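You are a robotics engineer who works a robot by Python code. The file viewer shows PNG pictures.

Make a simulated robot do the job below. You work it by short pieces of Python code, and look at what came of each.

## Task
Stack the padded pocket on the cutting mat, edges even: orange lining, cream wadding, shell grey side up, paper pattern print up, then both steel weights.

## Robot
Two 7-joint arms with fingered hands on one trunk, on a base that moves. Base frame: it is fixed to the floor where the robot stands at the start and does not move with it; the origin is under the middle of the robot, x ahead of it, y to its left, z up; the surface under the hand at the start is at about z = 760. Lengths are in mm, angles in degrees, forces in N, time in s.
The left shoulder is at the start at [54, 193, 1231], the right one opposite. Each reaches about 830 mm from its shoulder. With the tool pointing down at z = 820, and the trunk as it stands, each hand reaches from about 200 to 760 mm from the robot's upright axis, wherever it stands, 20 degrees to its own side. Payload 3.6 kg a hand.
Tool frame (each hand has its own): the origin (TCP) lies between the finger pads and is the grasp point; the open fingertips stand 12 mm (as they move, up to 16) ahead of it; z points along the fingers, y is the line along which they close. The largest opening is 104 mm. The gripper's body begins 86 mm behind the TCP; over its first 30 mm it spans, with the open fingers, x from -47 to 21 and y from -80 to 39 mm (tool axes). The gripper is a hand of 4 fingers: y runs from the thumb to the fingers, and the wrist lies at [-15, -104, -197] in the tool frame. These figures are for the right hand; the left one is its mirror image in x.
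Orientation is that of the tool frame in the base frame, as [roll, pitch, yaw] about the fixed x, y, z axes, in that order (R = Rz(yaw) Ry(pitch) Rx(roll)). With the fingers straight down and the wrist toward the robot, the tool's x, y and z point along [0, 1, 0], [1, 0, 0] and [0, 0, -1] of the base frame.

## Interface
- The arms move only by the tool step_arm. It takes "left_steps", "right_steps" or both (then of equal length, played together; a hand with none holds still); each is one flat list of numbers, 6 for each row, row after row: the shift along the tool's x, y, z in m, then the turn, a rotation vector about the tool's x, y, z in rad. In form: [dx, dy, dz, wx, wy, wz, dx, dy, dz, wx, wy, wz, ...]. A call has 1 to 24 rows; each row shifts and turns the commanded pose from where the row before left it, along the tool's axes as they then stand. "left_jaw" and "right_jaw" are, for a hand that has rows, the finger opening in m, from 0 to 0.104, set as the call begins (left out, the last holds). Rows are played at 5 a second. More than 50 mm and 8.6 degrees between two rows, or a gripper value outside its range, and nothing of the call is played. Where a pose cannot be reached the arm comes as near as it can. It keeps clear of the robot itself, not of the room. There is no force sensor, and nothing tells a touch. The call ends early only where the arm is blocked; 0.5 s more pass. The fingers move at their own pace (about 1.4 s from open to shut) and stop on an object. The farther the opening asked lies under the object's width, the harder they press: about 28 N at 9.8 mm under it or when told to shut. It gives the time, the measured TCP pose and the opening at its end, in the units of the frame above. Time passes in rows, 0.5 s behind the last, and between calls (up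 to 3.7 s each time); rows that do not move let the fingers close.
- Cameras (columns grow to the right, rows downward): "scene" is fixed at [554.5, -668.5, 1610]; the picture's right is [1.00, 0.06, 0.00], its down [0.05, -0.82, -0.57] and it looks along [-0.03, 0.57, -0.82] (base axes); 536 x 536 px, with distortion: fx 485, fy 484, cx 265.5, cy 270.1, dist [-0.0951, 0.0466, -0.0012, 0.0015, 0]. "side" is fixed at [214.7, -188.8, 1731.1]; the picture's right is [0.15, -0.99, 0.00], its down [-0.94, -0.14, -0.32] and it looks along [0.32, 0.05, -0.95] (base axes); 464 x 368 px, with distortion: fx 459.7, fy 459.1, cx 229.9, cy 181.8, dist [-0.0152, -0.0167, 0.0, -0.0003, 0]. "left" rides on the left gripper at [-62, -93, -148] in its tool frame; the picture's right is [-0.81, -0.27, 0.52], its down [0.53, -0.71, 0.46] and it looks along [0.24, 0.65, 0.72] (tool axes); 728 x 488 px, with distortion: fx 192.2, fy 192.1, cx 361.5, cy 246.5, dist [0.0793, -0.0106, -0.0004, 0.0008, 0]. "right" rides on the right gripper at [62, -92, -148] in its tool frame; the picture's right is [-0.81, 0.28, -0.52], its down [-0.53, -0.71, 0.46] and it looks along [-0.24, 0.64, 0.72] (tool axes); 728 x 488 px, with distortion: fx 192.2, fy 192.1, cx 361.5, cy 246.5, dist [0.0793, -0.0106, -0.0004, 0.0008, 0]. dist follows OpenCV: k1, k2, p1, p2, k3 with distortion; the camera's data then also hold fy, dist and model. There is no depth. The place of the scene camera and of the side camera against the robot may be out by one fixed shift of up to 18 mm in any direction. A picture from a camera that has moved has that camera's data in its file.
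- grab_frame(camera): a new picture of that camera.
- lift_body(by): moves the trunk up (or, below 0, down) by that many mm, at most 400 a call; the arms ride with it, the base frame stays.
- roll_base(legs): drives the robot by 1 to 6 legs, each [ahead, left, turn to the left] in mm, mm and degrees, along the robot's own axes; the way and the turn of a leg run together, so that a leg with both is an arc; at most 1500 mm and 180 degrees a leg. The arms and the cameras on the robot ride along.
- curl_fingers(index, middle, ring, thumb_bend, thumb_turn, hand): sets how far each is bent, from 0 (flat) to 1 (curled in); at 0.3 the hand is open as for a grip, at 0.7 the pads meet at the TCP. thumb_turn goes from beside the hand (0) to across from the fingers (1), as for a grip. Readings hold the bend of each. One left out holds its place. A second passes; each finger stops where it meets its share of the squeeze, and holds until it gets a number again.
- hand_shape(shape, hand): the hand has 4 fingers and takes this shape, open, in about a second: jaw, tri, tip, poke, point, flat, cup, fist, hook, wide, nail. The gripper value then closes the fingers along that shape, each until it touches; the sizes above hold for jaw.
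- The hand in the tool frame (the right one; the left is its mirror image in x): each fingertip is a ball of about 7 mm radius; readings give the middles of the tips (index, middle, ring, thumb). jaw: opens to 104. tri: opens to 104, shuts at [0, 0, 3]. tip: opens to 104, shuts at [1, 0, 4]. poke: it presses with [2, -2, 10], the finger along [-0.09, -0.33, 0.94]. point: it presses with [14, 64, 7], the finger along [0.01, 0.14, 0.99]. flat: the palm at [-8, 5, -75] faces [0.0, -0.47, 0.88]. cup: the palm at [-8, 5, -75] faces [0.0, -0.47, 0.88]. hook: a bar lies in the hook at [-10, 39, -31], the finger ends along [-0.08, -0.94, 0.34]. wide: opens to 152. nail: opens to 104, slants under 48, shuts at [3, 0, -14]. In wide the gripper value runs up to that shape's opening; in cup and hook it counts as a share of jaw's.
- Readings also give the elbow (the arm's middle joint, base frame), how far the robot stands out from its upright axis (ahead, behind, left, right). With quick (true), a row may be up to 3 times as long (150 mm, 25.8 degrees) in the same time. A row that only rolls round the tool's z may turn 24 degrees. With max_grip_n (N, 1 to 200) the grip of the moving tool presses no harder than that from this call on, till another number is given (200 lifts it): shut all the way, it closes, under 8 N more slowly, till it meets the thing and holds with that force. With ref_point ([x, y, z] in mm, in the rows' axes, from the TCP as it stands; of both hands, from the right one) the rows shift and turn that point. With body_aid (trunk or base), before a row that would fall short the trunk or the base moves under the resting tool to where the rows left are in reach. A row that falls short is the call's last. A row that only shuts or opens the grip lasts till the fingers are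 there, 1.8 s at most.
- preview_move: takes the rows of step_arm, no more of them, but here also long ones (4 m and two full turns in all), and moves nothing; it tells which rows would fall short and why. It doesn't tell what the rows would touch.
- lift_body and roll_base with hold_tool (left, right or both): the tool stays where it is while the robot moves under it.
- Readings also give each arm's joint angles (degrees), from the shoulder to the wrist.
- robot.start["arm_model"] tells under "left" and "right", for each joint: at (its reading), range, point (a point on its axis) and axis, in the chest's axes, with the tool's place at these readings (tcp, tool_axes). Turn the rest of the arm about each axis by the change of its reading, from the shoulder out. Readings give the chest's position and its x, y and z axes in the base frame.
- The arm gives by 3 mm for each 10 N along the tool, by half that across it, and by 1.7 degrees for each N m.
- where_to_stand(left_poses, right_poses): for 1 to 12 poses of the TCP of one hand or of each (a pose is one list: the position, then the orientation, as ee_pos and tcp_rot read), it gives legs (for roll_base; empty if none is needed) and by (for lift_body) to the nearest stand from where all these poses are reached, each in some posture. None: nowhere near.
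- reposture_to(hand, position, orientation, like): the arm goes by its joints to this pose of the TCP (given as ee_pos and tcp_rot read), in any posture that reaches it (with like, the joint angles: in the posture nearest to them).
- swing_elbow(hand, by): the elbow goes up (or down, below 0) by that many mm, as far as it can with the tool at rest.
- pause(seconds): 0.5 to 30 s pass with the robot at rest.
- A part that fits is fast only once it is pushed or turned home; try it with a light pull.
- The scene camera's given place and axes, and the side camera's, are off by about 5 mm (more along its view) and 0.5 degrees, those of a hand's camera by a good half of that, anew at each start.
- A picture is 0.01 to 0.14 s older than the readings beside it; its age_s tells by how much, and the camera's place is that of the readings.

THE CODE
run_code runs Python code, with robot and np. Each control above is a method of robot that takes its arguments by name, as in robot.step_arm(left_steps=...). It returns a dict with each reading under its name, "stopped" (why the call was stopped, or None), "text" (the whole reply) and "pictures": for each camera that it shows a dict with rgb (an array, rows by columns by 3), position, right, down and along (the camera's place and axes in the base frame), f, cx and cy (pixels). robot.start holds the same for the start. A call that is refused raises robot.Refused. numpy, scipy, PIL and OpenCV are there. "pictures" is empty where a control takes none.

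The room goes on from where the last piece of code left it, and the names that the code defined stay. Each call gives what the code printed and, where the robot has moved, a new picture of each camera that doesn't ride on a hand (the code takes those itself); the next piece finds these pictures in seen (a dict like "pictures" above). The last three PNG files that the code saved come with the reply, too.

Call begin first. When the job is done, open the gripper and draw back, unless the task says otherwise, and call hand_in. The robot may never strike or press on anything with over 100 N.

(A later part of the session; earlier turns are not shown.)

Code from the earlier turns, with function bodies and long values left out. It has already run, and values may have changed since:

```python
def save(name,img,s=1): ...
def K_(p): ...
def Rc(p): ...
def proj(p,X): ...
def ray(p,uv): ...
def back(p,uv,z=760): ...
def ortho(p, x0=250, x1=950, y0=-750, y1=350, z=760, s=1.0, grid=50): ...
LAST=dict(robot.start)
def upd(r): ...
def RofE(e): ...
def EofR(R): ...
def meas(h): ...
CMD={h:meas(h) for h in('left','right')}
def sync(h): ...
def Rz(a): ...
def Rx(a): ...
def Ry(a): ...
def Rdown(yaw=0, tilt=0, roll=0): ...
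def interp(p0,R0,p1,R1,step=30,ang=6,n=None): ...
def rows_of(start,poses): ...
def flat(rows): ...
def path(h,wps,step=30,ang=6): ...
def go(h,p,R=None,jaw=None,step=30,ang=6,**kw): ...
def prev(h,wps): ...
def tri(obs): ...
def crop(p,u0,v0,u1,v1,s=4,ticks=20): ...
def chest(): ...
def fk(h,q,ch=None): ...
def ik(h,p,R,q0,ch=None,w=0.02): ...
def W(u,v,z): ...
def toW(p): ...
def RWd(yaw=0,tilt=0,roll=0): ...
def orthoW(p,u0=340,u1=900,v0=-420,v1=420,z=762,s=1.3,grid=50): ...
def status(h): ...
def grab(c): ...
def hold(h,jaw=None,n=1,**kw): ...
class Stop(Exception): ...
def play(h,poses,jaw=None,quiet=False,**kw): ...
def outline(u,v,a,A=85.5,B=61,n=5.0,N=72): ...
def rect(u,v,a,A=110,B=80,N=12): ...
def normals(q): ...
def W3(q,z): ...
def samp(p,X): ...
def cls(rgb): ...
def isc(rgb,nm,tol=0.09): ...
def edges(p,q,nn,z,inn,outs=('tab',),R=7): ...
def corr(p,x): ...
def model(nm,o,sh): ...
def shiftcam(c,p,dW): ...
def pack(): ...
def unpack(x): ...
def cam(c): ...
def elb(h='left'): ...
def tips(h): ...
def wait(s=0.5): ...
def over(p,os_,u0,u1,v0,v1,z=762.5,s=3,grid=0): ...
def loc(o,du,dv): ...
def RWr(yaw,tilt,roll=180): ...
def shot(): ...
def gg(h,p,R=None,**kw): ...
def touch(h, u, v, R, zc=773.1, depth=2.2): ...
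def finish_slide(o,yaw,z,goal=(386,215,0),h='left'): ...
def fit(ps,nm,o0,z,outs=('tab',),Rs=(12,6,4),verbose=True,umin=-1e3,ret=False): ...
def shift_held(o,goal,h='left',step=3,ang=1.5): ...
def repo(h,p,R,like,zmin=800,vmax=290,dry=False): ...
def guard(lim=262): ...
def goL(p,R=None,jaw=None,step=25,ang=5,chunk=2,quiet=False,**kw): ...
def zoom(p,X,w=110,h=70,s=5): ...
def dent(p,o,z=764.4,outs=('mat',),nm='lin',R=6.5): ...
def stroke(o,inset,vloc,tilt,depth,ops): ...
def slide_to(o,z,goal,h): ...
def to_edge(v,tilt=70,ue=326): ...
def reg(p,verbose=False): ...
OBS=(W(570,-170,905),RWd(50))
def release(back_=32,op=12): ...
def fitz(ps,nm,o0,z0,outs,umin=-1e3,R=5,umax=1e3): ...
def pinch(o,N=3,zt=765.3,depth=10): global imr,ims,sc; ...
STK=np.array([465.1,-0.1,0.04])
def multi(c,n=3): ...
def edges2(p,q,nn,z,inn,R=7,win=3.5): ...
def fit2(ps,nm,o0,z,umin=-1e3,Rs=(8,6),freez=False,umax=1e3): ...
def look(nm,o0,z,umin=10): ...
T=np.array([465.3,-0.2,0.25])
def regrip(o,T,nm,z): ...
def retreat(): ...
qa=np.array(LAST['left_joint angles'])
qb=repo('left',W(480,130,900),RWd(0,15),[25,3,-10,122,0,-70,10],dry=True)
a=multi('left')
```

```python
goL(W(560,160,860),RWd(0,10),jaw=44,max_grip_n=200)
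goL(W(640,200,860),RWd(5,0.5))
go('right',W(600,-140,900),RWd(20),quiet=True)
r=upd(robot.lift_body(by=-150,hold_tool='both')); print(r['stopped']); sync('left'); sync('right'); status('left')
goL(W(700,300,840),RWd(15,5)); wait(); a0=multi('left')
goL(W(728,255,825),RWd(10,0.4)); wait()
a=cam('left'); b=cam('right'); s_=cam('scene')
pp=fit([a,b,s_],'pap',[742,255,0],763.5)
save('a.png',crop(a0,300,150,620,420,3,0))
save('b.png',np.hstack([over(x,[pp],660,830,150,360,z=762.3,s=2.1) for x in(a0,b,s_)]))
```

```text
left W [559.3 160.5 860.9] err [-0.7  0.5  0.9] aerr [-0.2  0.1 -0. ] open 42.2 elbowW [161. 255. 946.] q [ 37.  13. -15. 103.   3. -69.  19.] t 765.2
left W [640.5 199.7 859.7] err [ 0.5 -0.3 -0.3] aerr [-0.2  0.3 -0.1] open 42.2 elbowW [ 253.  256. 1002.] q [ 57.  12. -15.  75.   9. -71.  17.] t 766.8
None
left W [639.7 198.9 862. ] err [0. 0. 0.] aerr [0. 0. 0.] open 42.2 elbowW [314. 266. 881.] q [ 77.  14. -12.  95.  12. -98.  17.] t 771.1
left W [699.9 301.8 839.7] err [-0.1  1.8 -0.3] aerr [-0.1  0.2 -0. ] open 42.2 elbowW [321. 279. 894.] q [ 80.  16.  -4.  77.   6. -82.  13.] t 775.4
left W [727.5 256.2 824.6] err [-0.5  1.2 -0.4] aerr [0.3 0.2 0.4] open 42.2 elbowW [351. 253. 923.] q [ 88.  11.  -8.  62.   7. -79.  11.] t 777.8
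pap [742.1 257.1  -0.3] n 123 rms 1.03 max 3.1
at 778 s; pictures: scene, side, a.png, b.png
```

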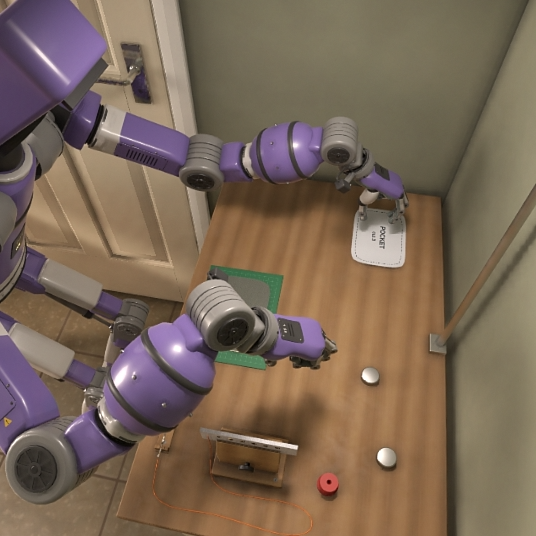

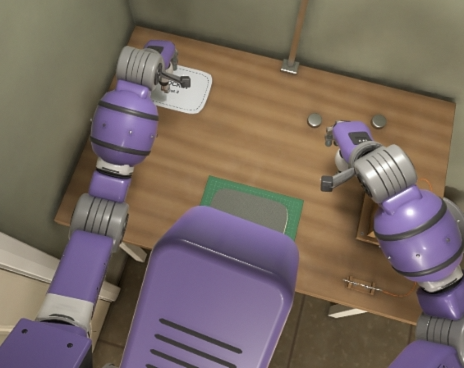

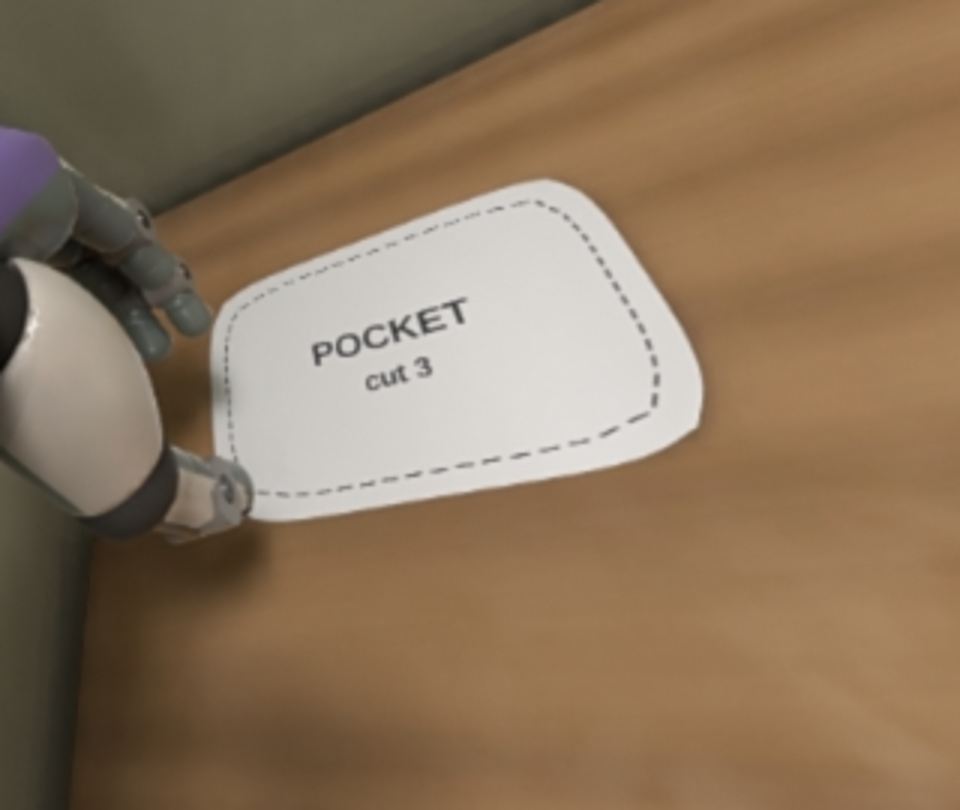

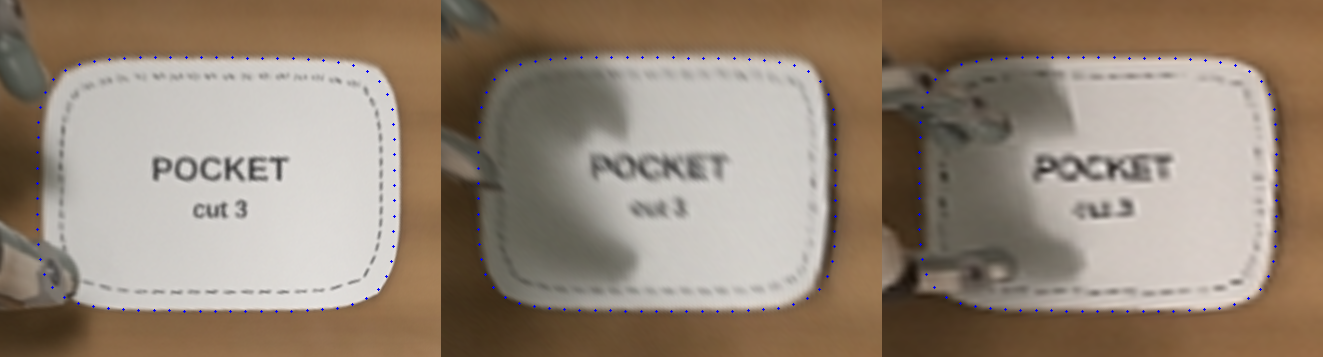

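```python
pp=np.array([742,255.5,0])
c=loc(pp,0,0)
z=touch('left',*c,RWd(10,0.4),zc=772.8,depth=2.2)
for g in[(690,245,0),(620,230,0)]:
    slide_to(pp,z,g,'left'); pp=fit([cam('left')],'pap',g,763)
p=toW(CMD['left'][0]); go('left',W(p[0],p[1],830),step=12)
r=upd(robot.lift_body(by=150,hold_tool='both')); print(r['stopped']); sync('left'); sync('right'); status('left')
pp=fit([cam('left'),cam('right')],'pap',pp,763)
```

```text
left W [741.7 255.  772.6] err [-0.3 -0.5  1.1] aerr [ 0.3  0.2 -0.1] open 42.9 elbowW [349. 247. 921.] q [ 88.  12. -11.  52.   9. -68.  12.] t 782.2
 offsets [-1.3 -1.3  0. ] tips z [768.25 768.34 769.7 ]
left W [689.9 246.8 772.4] err [-0.1  1.8  0.9] aerr [ 0.3 -0.  -0. ] open 44.7 elbowW [312. 225. 866.] q [ 75.   6.   1.  75.  -1. -79.   6.] t 785.3
pap [690.7 244.8   1.5] n 48 rms 0.58 max 1.5
left W [619.8 232.3 771.9] err [0.5 2.  0.4] aerr [0.3 0.1 0.1] open 44.7 elbowW [258. 259. 826.] q [ 63.  12.  -6.  96.   6. -88.  14.] t 787.7
pap [619.4 230.6   2.2] n 43 rms 0.51 max 1.3
left W [619.7 231.2 829.7] err [ 0.4  0.9 -0.3] aerr [0.3 0.1 0.1] open 44.7 elbowW [288. 256. 852.] q [ 69.  13.  -5.  99.   7. -97.  13.] t 789.1
None
left W [619.5 231.4 828. ] err [0. 0. 0.] aerr [0. 0. 0.] open 44.7 elbowW [229. 249. 977.] q [ 51.  11.  -8.  77.   5. -69.  14.] t 792.0
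pap [619.6 230.9   2.6] n 110 rms 0.97 max 3.0
at 792 s; pictures: scene, side
```

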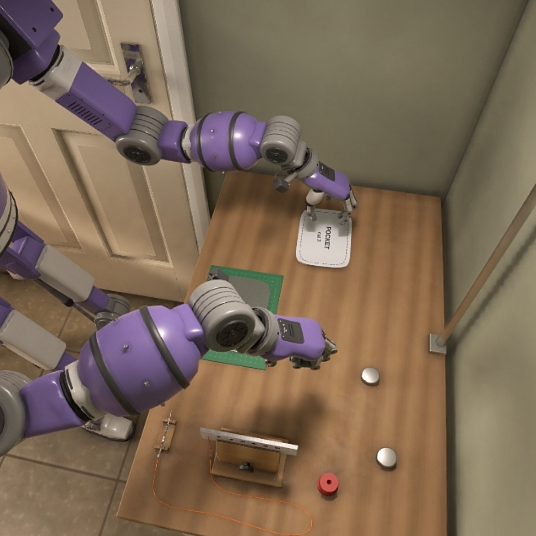

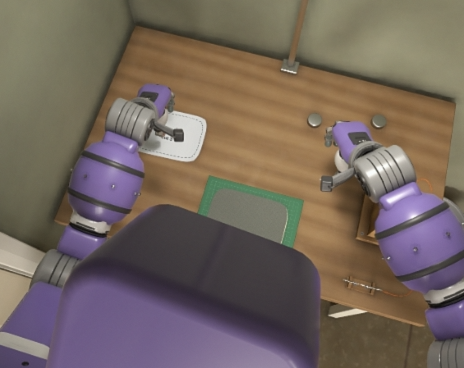

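```python
c=loc(pp,20,0)
goL(W(*c,815),RWd(14,0.4),jaw=40)
z=touch('left',*c,RWd(14,0.4),zc=772.8,depth=2.2)
for g in[(530,220,0),(435,216,0)]:
    slide_to(pp,z,g,'left'); pp=fit([cam('left')],'pap',g,763)
finish_slide(pp,0,z,goal=(385,215,0))
go('right',W(470,-70,890),RWd(60)); wait()
a=cam('left'); pp=fit([a,cam('right'),cam('scene')],'pap',[385,215,0],763)
save('a.png',over(a,[pp],300,470,110,320,s=3))
```

```text
left W [641.1 233.1 817.1] err [1.5 1.3 2.1] aerr [ 0.  -0.   0.5] open 40.1 elbowW [248. 247. 995.] q [ 55.  11. -12.  68.   2. -65.  23.] t 793.1
left W [640.9 229.7 772.3] err [ 1.3 -2.   3.6] aerr [ 0.  -0.   0.4] open 40.4 elbowW [248. 249. 992.] q [ 56.  12. -16.  60.   3. -56.  27.] t 796.4
 offsets [2.4 1.4 1.9] tips z [768.19 768.49 769.  ]
left W [550.4 218.4 772.9] err [ 0.4 -1.6  4.2] aerr [ 0.  -0.1 -0. ] open 37.1 elbowW [160. 254. 943.] q [ 36.  12. -10.  88.   0. -66.  23.] t 800.7
pap [532.8 218.9  -7.3] n 46 rms 0.5 max 1.6
left W [452.4 218.  771.1] err [ 0.5 -1.3  2.4] aerr [-0.1  0.3  0.1] open 41.2 elbowW [ 68. 253. 924.] q [ 19.  12.  -9. 109.  -7. -72.  32.] t 804.3
pap [440.  213.8  -9.4] n 51 rms 0.4 max 1.0
left W [396.6 221.  771.5] err [ 0.7 -1.3  2.8] aerr [ 0.2 -0.1  0.2] open 41.1 elbowW [ 15. 253. 927.] q [ 10.  12. -11. 118. -16. -76.  44.] t 806.7
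right W [471.4 -71.1 890.9] err [ 1.4 -1.1  0.9] aerr [ 0.  -0.1  0.3] open 56.9 elbowW [ 243. -386. 1078.] q [ 69.  44. -61. 107.  65. -58.  -7.] t 810.6
pap [385.1 217.1  -1.8] n 86 rms 0.97 max 2.9
at 811 s; pictures: scene, side, a.png
```

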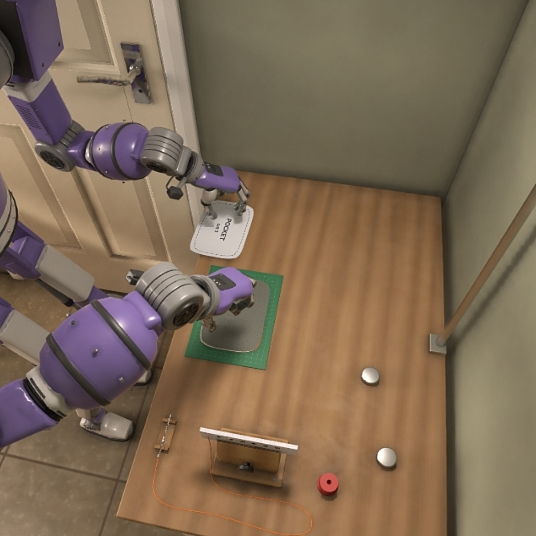

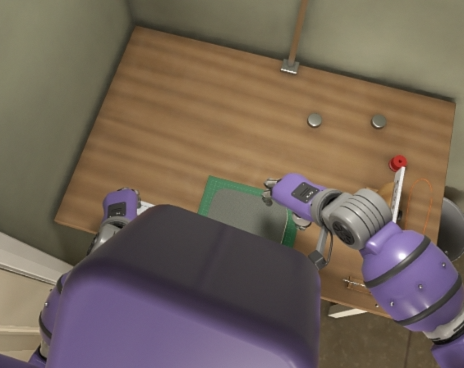

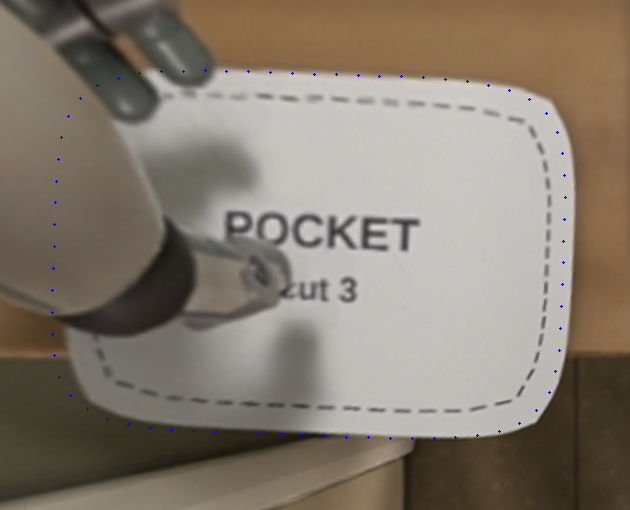

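```python
goL(W(400,215,830),RWd(10,5),quiet=True); guard(240)
pinch(np.array([385,214,-1.8]),N=1.5,zt=765.5,depth=10)
```

```text
left W [313.3 213.3 765.8] err [ 0.6 -0.7  1.8] aerr [ 0.1  0.1 -0.2] open 30.2 elbowW [-90. 256. 958.] q [-11.  12. -10.  79.  17.  63.  -8.] t 824.6
left W [335.2 213.4 766.6] err [ 1.1 -1.   2.7] aerr [0.2 0.1 0. ] open 30.2 elbowW [-75. 254. 952.] q [ -8.  12. -10.  78.  18.  61.  -8.] t 826.2
[346.63 204.37 785.91 346.32 221.17 785.98 330.33 213.72 744.31]
left W [335.1 213.5 766.6] err [ 1.  -0.9  2.7] aerr [0.2 0.1 0. ] open 0.0 elbowW [-75. 254. 952.] q [ -8.  12. -10.  78.  18.  61.  -8.] t 830.3
[339.69 205.03 766.37 340.8  220.32 767.72 337.28 213.26 757.49] [[-8.5, 1.4, 4.4], [6.8, 3.0, 5.0], [24.7, -6.0, -58.2], [-0.3, -7.8, 5.2]]
left W [379.4 213.9 868. ] err [-0.6 -1.1  3. ] aerr [-0.  -0.2 -0.1] open 0.0 elbowW [-111.  255.  971.] q [-16.  11.  -2. 113.  23.  26. -14.] t 834.8
[[-8.5, 1.4, 4.4], [6.8, 3.0, 5.0], [24.7, -6.0, -58.2], [0.9, -7.5, 4.8]]
at 835 s; pictures: scene, side, a.png, b.png
```

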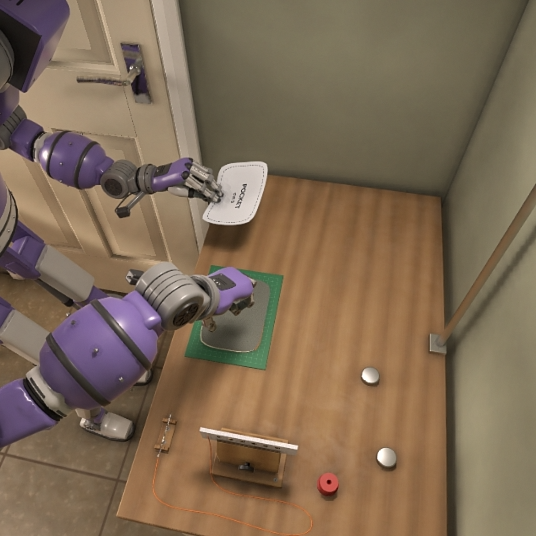

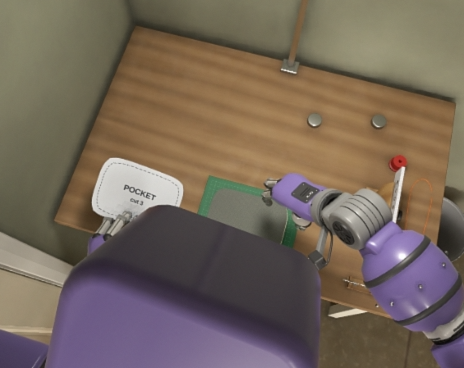

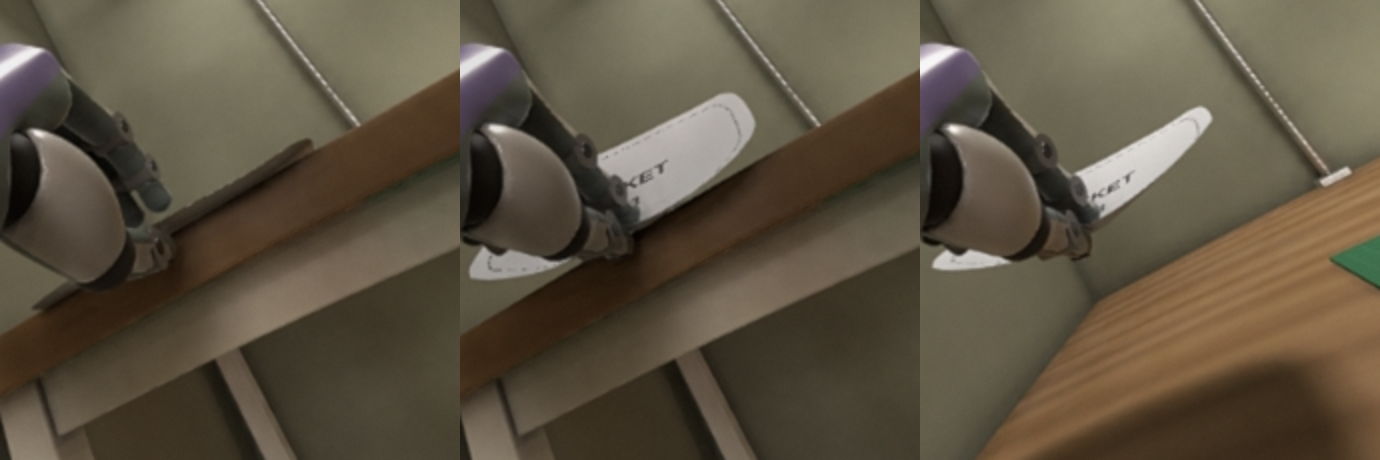

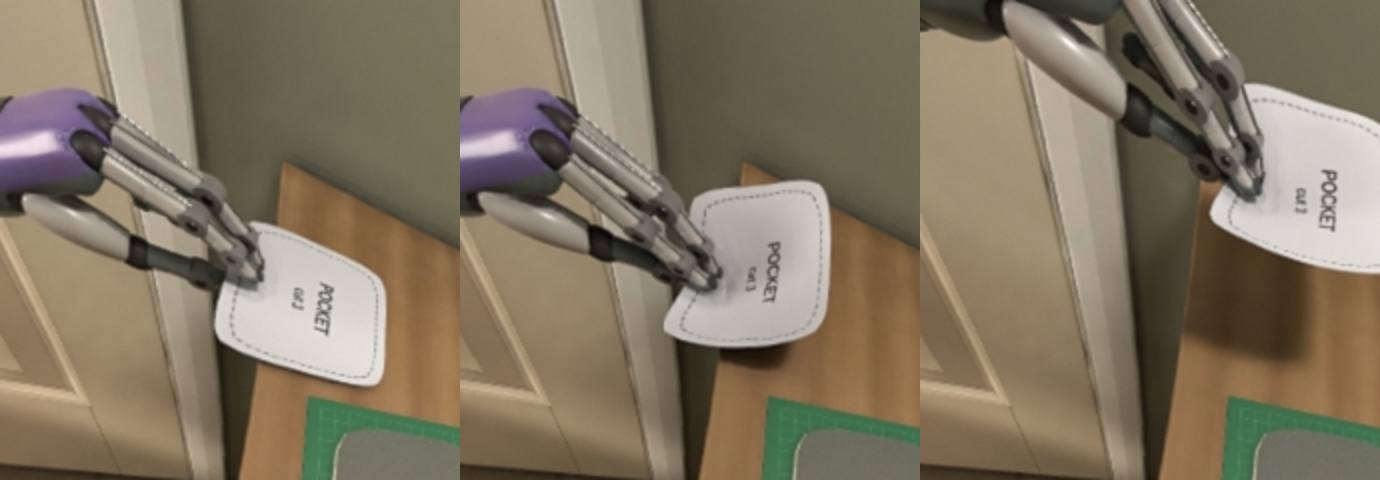

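```python
go('right',*OBS)
goL(W(430,110,860),RWd(0,58),step=20)
goL(W(421,0,840),RWd(0,58),step=20)
r=prev('left',[(W(421,0,830),RWd(0,42)),(W(421,0,792),RWd(0,42))])
assert 'every row' in r['text']
goL(W(421,0,825),RWd(0,42),step=10,ang=3); wait()
b=reg(multi('right')); sd=multi('side'); a=cam('left')
save('a.png',np.hstack([crop(b,80,110,310,330,3,0),crop(a,290,170,520,390,3,0)]))
save('c.png',np.hstack([over(x,[STK],370,570,-130,130,z=800,s=2.6) for x in (b,sd)]))
```

```text
right W [ 569.7 -169.5  905.2] err [-0.3  0.5  0.2] aerr [ 0.2 -0.1  0.3] open 56.9 elbowW [ 258. -394. 1100.] q [ 75.  44. -57.  84.  77. -57. -22.] t 836.9
left W [430.1 107.  862.6] err [ 0.1 -3.   2.6] aerr [-0.1 -0.2  0.1] open 0.0 elbowW [-43. 257. 938.] q [ -1.  14. -26. 110.  70.  31. -67.] t 841.0
left W [421.3  -2.7 840.9] err [ 0.3 -2.7  0.9] aerr [-0.1 -0.3  0.1] open 0.0 elbowW [-10. 203. 923.] q [  6.   5. -41.  96.  67.  44. -72.] t 844.0
every row is in reach
left fingertips at the last pose, as now bent (base frame): [[421.0, -182.0, 791.0], [425.0, -166.0, 792.0], [378.0, -142.0, 832.0], [417.0, -172.0, 785.0]]
left W [422.5  -1.3 824.9] err [ 1.5 -1.3 -0.1] aerr [ 0.3 -0.3 -0. ] open 0.0 elbowW [-10. 200. 923.] q [   6.    4.  -40.  106.  101.   41. -105.] t 847.0
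at 847 s; pictures: scene, side, a.png, c.png
```

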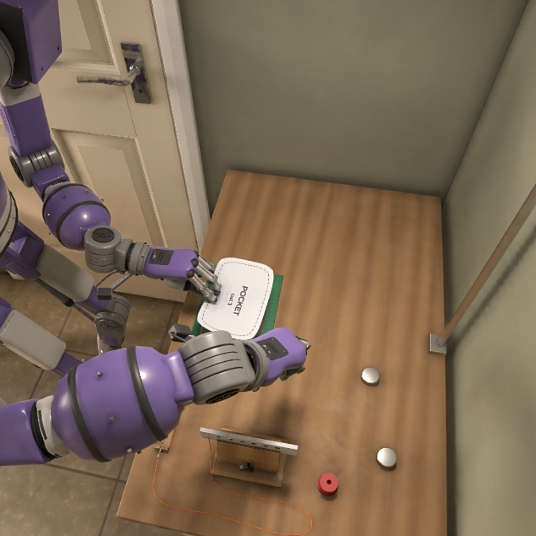

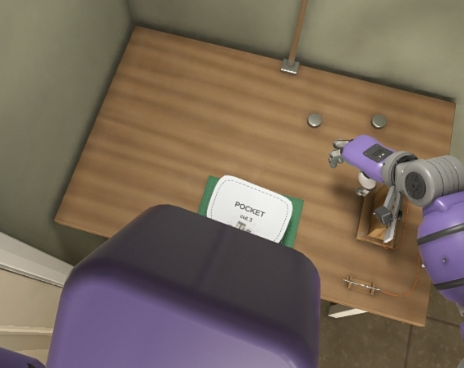

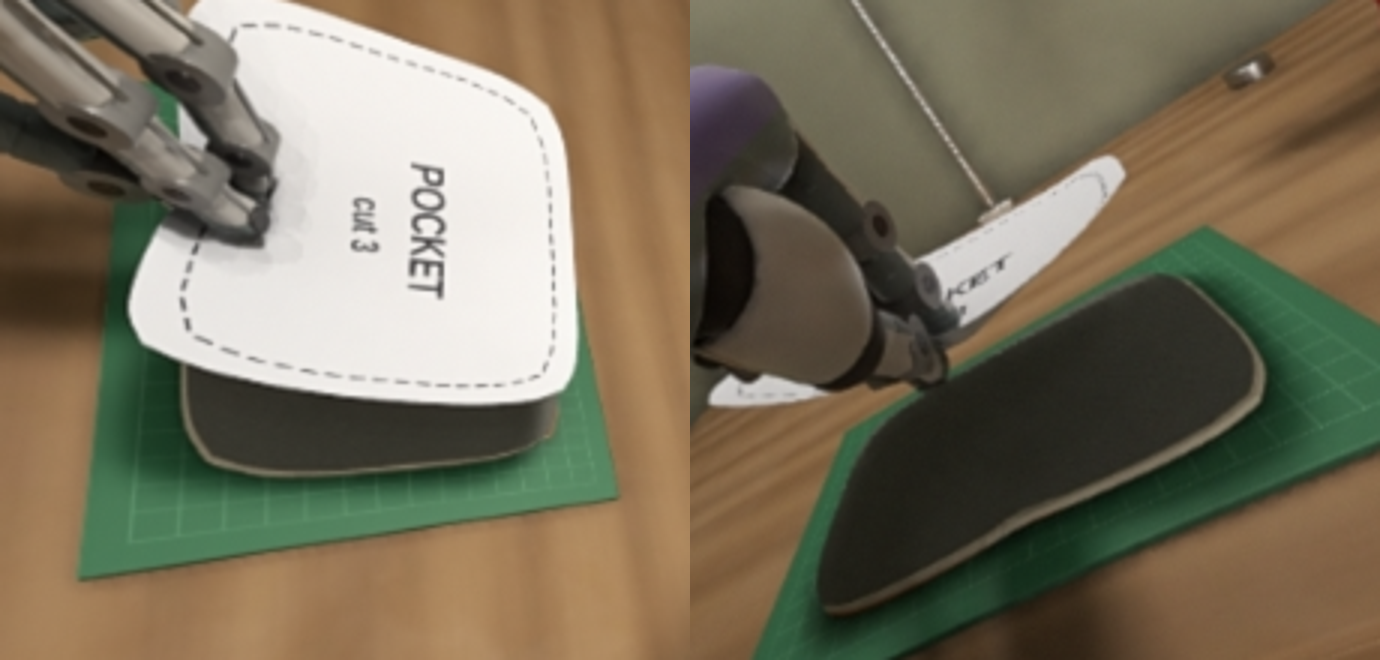

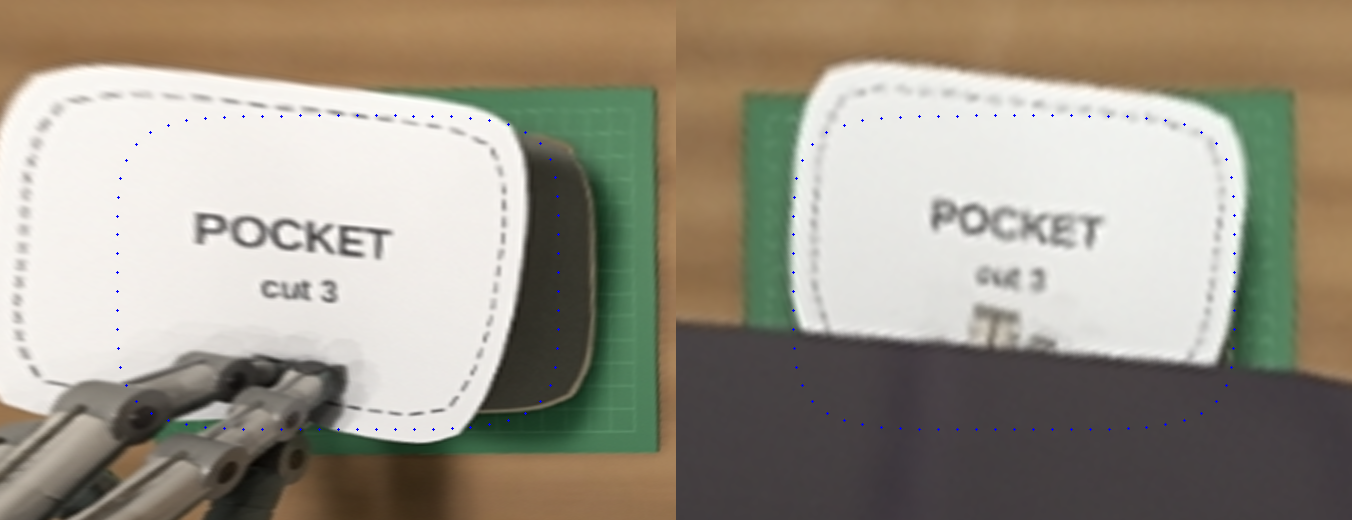

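```python
r=prev('left',[(W(416,-4,815),RWd(6,33)),(W(416,-4,792),RWd(6,33))])
assert 'every row' in r['text']
goL(W(416,-4,815),RWd(6,33),step=8,ang=3)
goL(W(416,-4,792),step=5); wait(); print(tips('left')[[0,1,3]].ravel())
b=reg(multi('right')); sd=multi('side'); a=cam('left')
save('a.png',np.hstack([crop(b,80,110,310,330,3,0),crop(a,290,170,520,390,3,0)]))
pp=look('pap',[467,0,0],776)
```

```text
every row is in reach
left fingertips at the last pose, as now bent (base frame): [[416.0, -185.0, 791.0], [419.0, -169.0, 791.0], [376.0, -150.0, 838.0], [410.0, -176.0, 785.0]]
left W [416.7  -5.5 816.7] err [ 0.7 -1.5  1.7] aerr [ 0.1 -0.1 -0.1] open 0.0 elbowW [ 49. 222. 919.] q [  18.   10.  -53.  107.  118.   65. -108.] t 849.7
left W [417.5  -4.9 793.7] err [ 1.5 -0.9  1.7] aerr [ 0.1 -0.2  0.1] open 0.0 elbowW [ 49. 220. 920.] q [  18.   10.  -53.  102.  116.   63. -103.] t 851.9
[421.98 -13.02 790.97 422.01   2.37 791.37 413.79  -4.43 785.78]
pap [464.8   5.2   0. ] z 776.0 bloom -0.1 n [32] rms 1.87
pap [461.5   8.7   3.9] z 776.0 bloom 0.0 n [19] rms 2.01
pap [463.4   2.4  -0.4] z 781.7 bloom -0.3 n [25, 15] rms 2.58
at 853 s; pictures: scene, side, a.png, c.png
```

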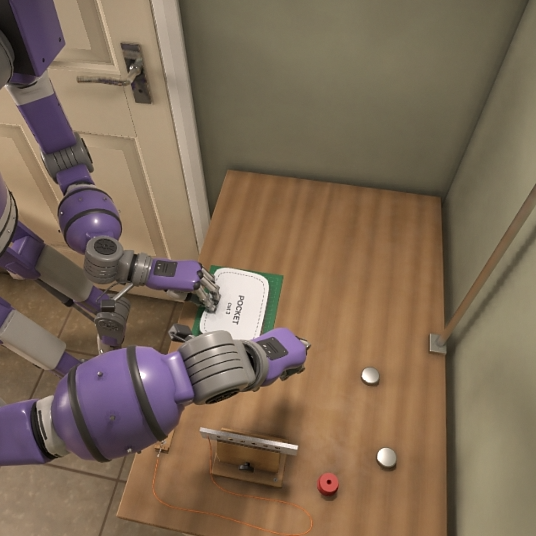

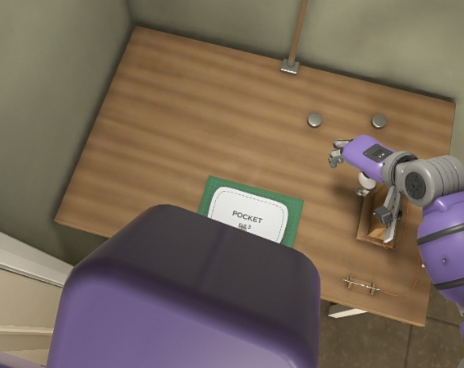

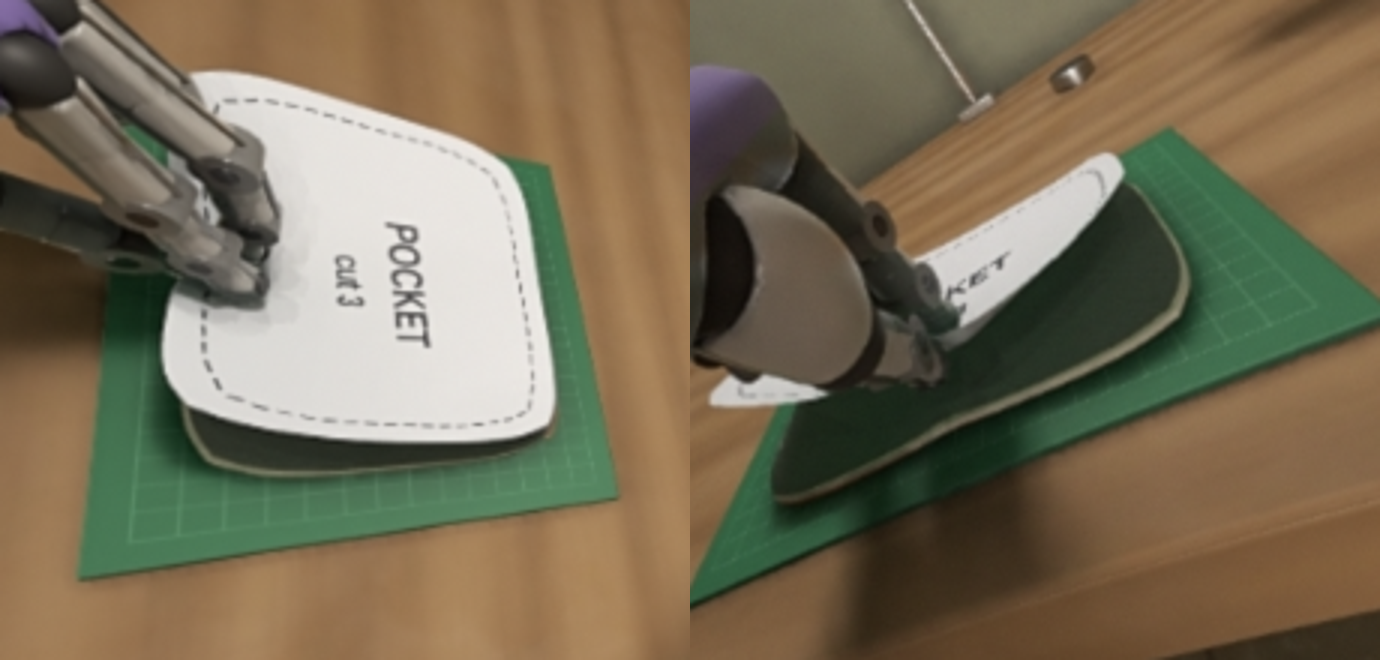

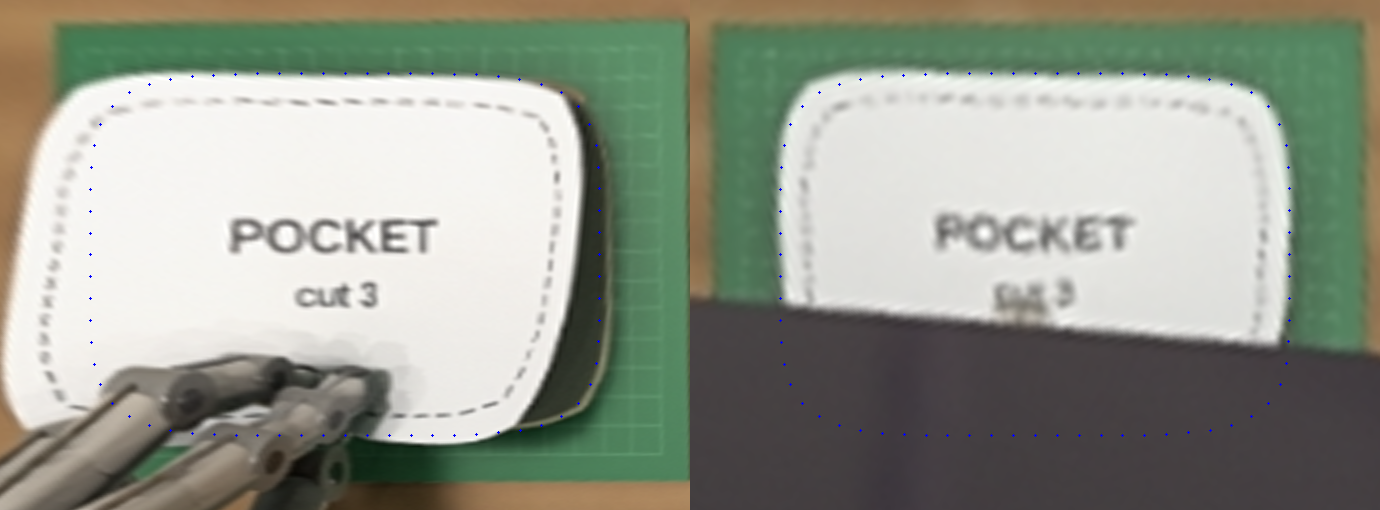

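```python
go('left',W(416,-4,787),step=2); wait(); print(tips('left')[[0,1,3]].ravel())
hold('left',6,3); wait(1); print(LAST['left_opening'],tips('left')[[0,1,3]].ravel())
pp=look('pap',[466,0,0],772)
b=cam('right'); a=cam('left')
save('a.png',np.hstack([crop(b,80,110,310,330,3,0),crop(a,290,170,520,390,3,0)]))
```

```text
left W [417.3  -4.7 787.8] err [ 1.3 -0.7  0.8] aerr [ 0.1 -0.2  0.2] open 0.0 elbowW [ 49. 220. 920.] q [  18.    9.  -53.  101.  116.   62. -102.] t 853.4
[421.78 -12.94 784.97 421.79   2.45 785.37 413.58  -4.36 779.78]
7.3 [428.61 -11.6  789.93 426.42   5.46 790.1  410.21  -5.64 779.83]
pap [461.6   0.4  -4.6] z 772.0 bloom 0.1 n [25] rms 2.86
pap [462.2  -2.5  -3.4] z 772.0 bloom -3.3 n [25] rms 2.62
pap [462.8  -2.2  -4.2] z 777.7 bloom -3.9 n [21, 25] rms 2.69
at 856 s; pictures: scene, side, c.png, a.png
```

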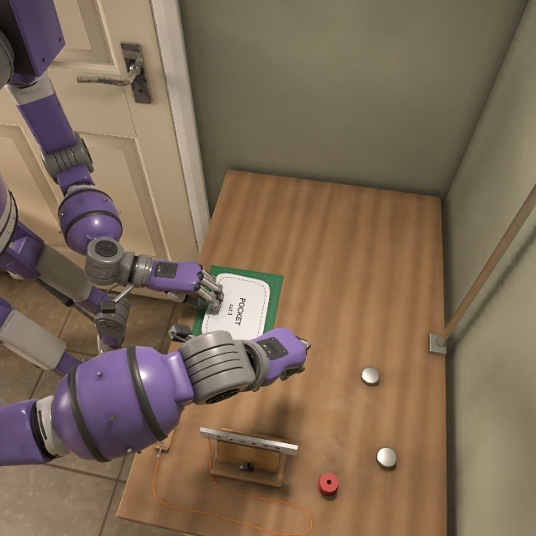

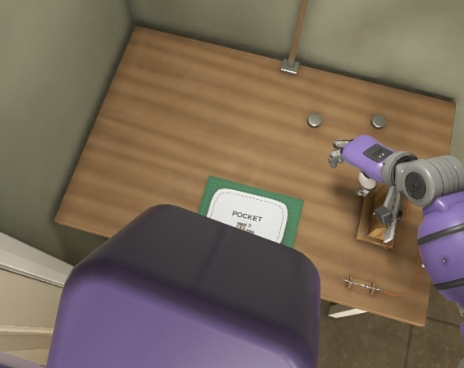

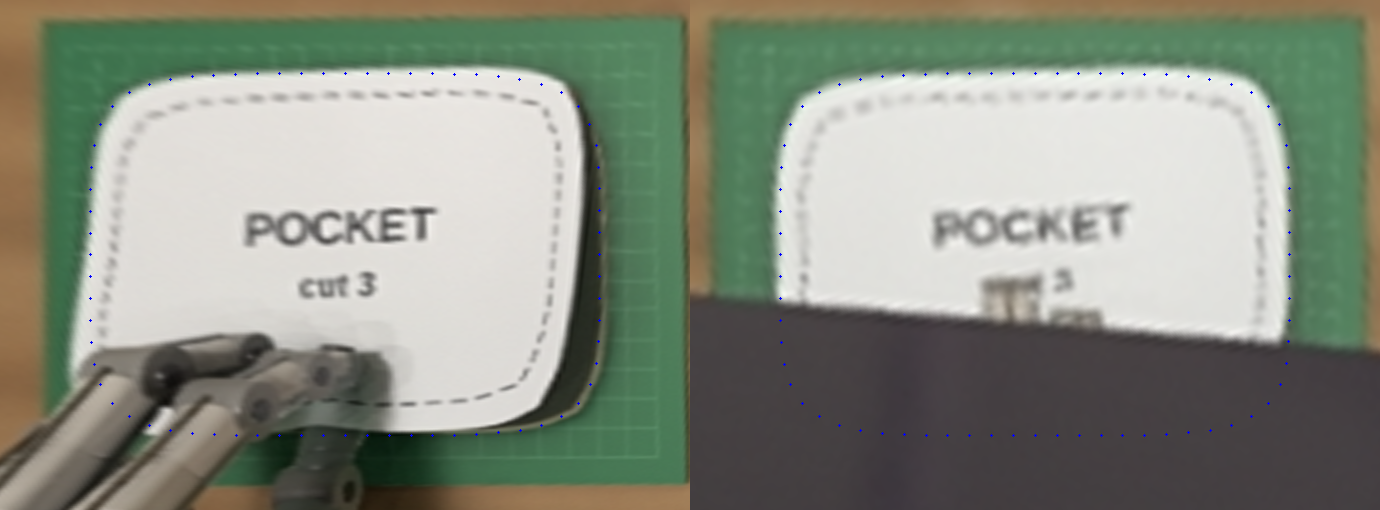

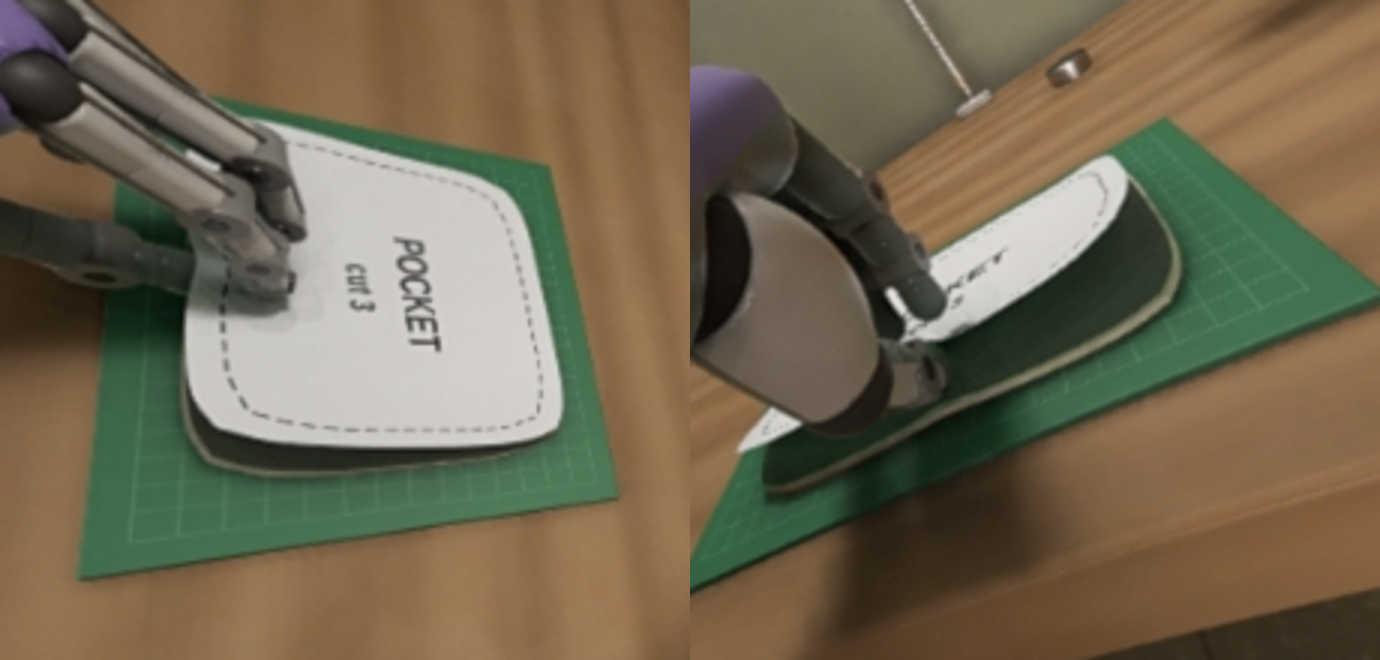

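```python
edges2_old=edges2
def edges2(p,q,nn,z,inn,R=7,win=3.5):
    if inn!='pap': return edges2_old(p,q,nn,z,inn,R,win)
    s=np.arange(R+3,-R-3,-0.25); res=[]
    pts=q[:,None,:]+s[None,:,None]*nn[:,None,:]
    col,uv=samp(p,W3(pts.reshape(-1,2),z)); col=col.reshape(len(q),len(s),3); uv=uv.reshape(len(q),len(s),2)
    white=np.nanpercentile(col[...,2],85)
    for i in range(len(q)):
        c=col[i,:,2]
        if np.isnan(c).any() or c[:8].mean()>0.65*white or not (isc(col[i,:4].mean(0),'mat') or isc(col[i,:4].mean(0),'tab') or c[:4].mean()<0.45*white): continue
        k=np.argmax(c>0.85*white)
        if k<12: continue
        h=(white+c[max(0,k-24):k].min())/2
        while k>0 and c[k-1]>h: k-=1
        w=(h-c[k-1])/(c[k]-c[k-1]); res.append((i,uv[i,k-1]*(1-w)+uv[i,k]*w))
    return np.array([r[0] for r in res],int),np.array([r[1] for r in res]).reshape(-1,2)
def lookp(o0,z=772.5,umin=25):
    b=reg(multi('right')); sd=multi('side')
    o2=fit2([sd],'pap',o0,z,umin,Rs=(6,5)); o=fit2([b,sd],'pap',o2,z,umin,Rs=(7,6),freez=True)
    save('c.png',np.hstack([over(x,[T],380,550,-115,115,z=z,s=3) for x in (b,sd)]))
    return o2
T=np.array([465.8,0.5,0.25])
pp=lookp([466.7,0.8,1.7])
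```

```text
pap [466.4   0.3   1.6] z 772.5 bloom -0.0 n [29] rms 0.35
pap [467.3   0.5   1.7] z 770.6 bloom -0.4 n [29, 29] rms 0.88
at 856 s; pictures: c.png
```

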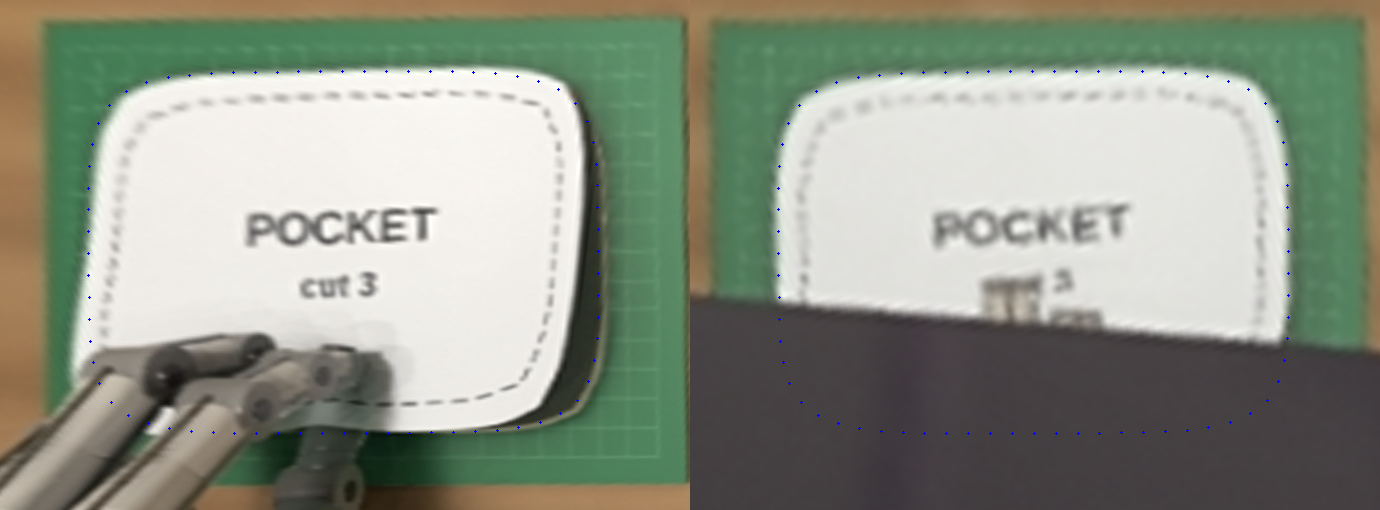

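```python
p=toW(CMD['left'][0]); go('left',W(p[0]-0.5,p[1]+2.2,p[2]),step=0.8); wait()
pp=lookp(pp)
```

```text
left W [415.9  -2.6 788. ] err [ 0.4 -0.8  1. ] aerr [ 0.1 -0.2  0.2] open 7.3 elbowW [ 49. 222. 920.] q [  18.   10.  -53.  101.  116.   62. -102.] t 857.1
pap [466.6   1.3   0.8] z 772.5 bloom -0.0 n [29] rms 0.28
pap [467.7   1.4   0.9] z 770.5 bloom -0.5 n [29, 29] rms 0.84
at 858 s; pictures: scene, side, c.png
```

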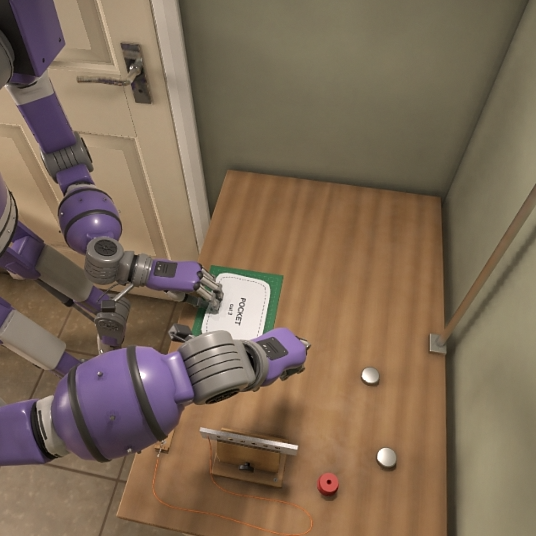

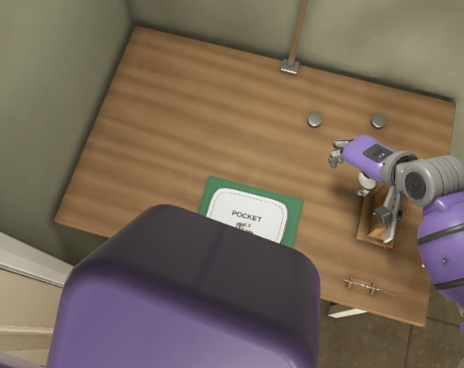

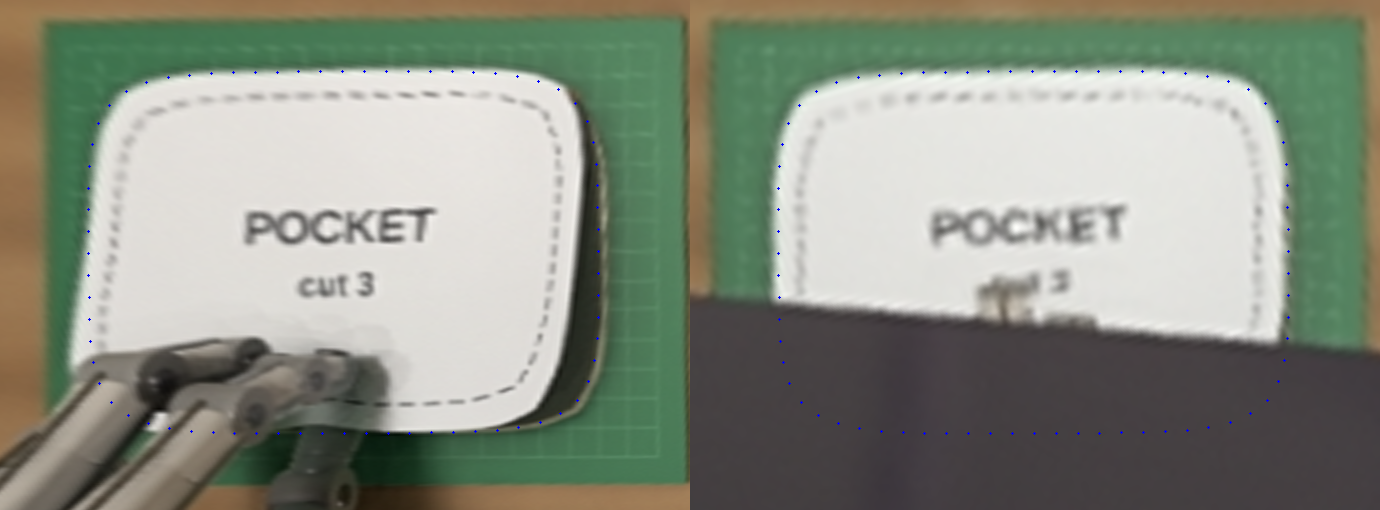

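```python
p=toW(CMD['left'][0])
go('left',W(p[0]-2,p[1],p[2]+1.5),step=1,quiet=True); wait(); pp=lookp(pp)
go('left',W(p[0]-5,p[1],p[2]+2),step=1,quiet=True); wait(); pp=lookp(pp)
b=cam('right'); a=cam('left')
save('a.png',np.hstack([crop(b,80,110,310,330,3,0),crop(a,290,170,520,390,3,0)]))
```

```text
pap [466.6   1.2   0.9] z 772.5 bloom -0.0 n [29] rms 0.27
pap [467.6   1.4   0.9] z 770.5 bloom -0.5 n [29, 29] rms 0.85
pap [468.5   1.7   0.8] z 772.5 bloom -0.1 n [29] rms 0.29
pap [469.5   2.    0.8] z 770.8 bloom -0.5 n [29, 29] rms 0.64
at 861 s; pictures: scene, side, c.png, a.png
```

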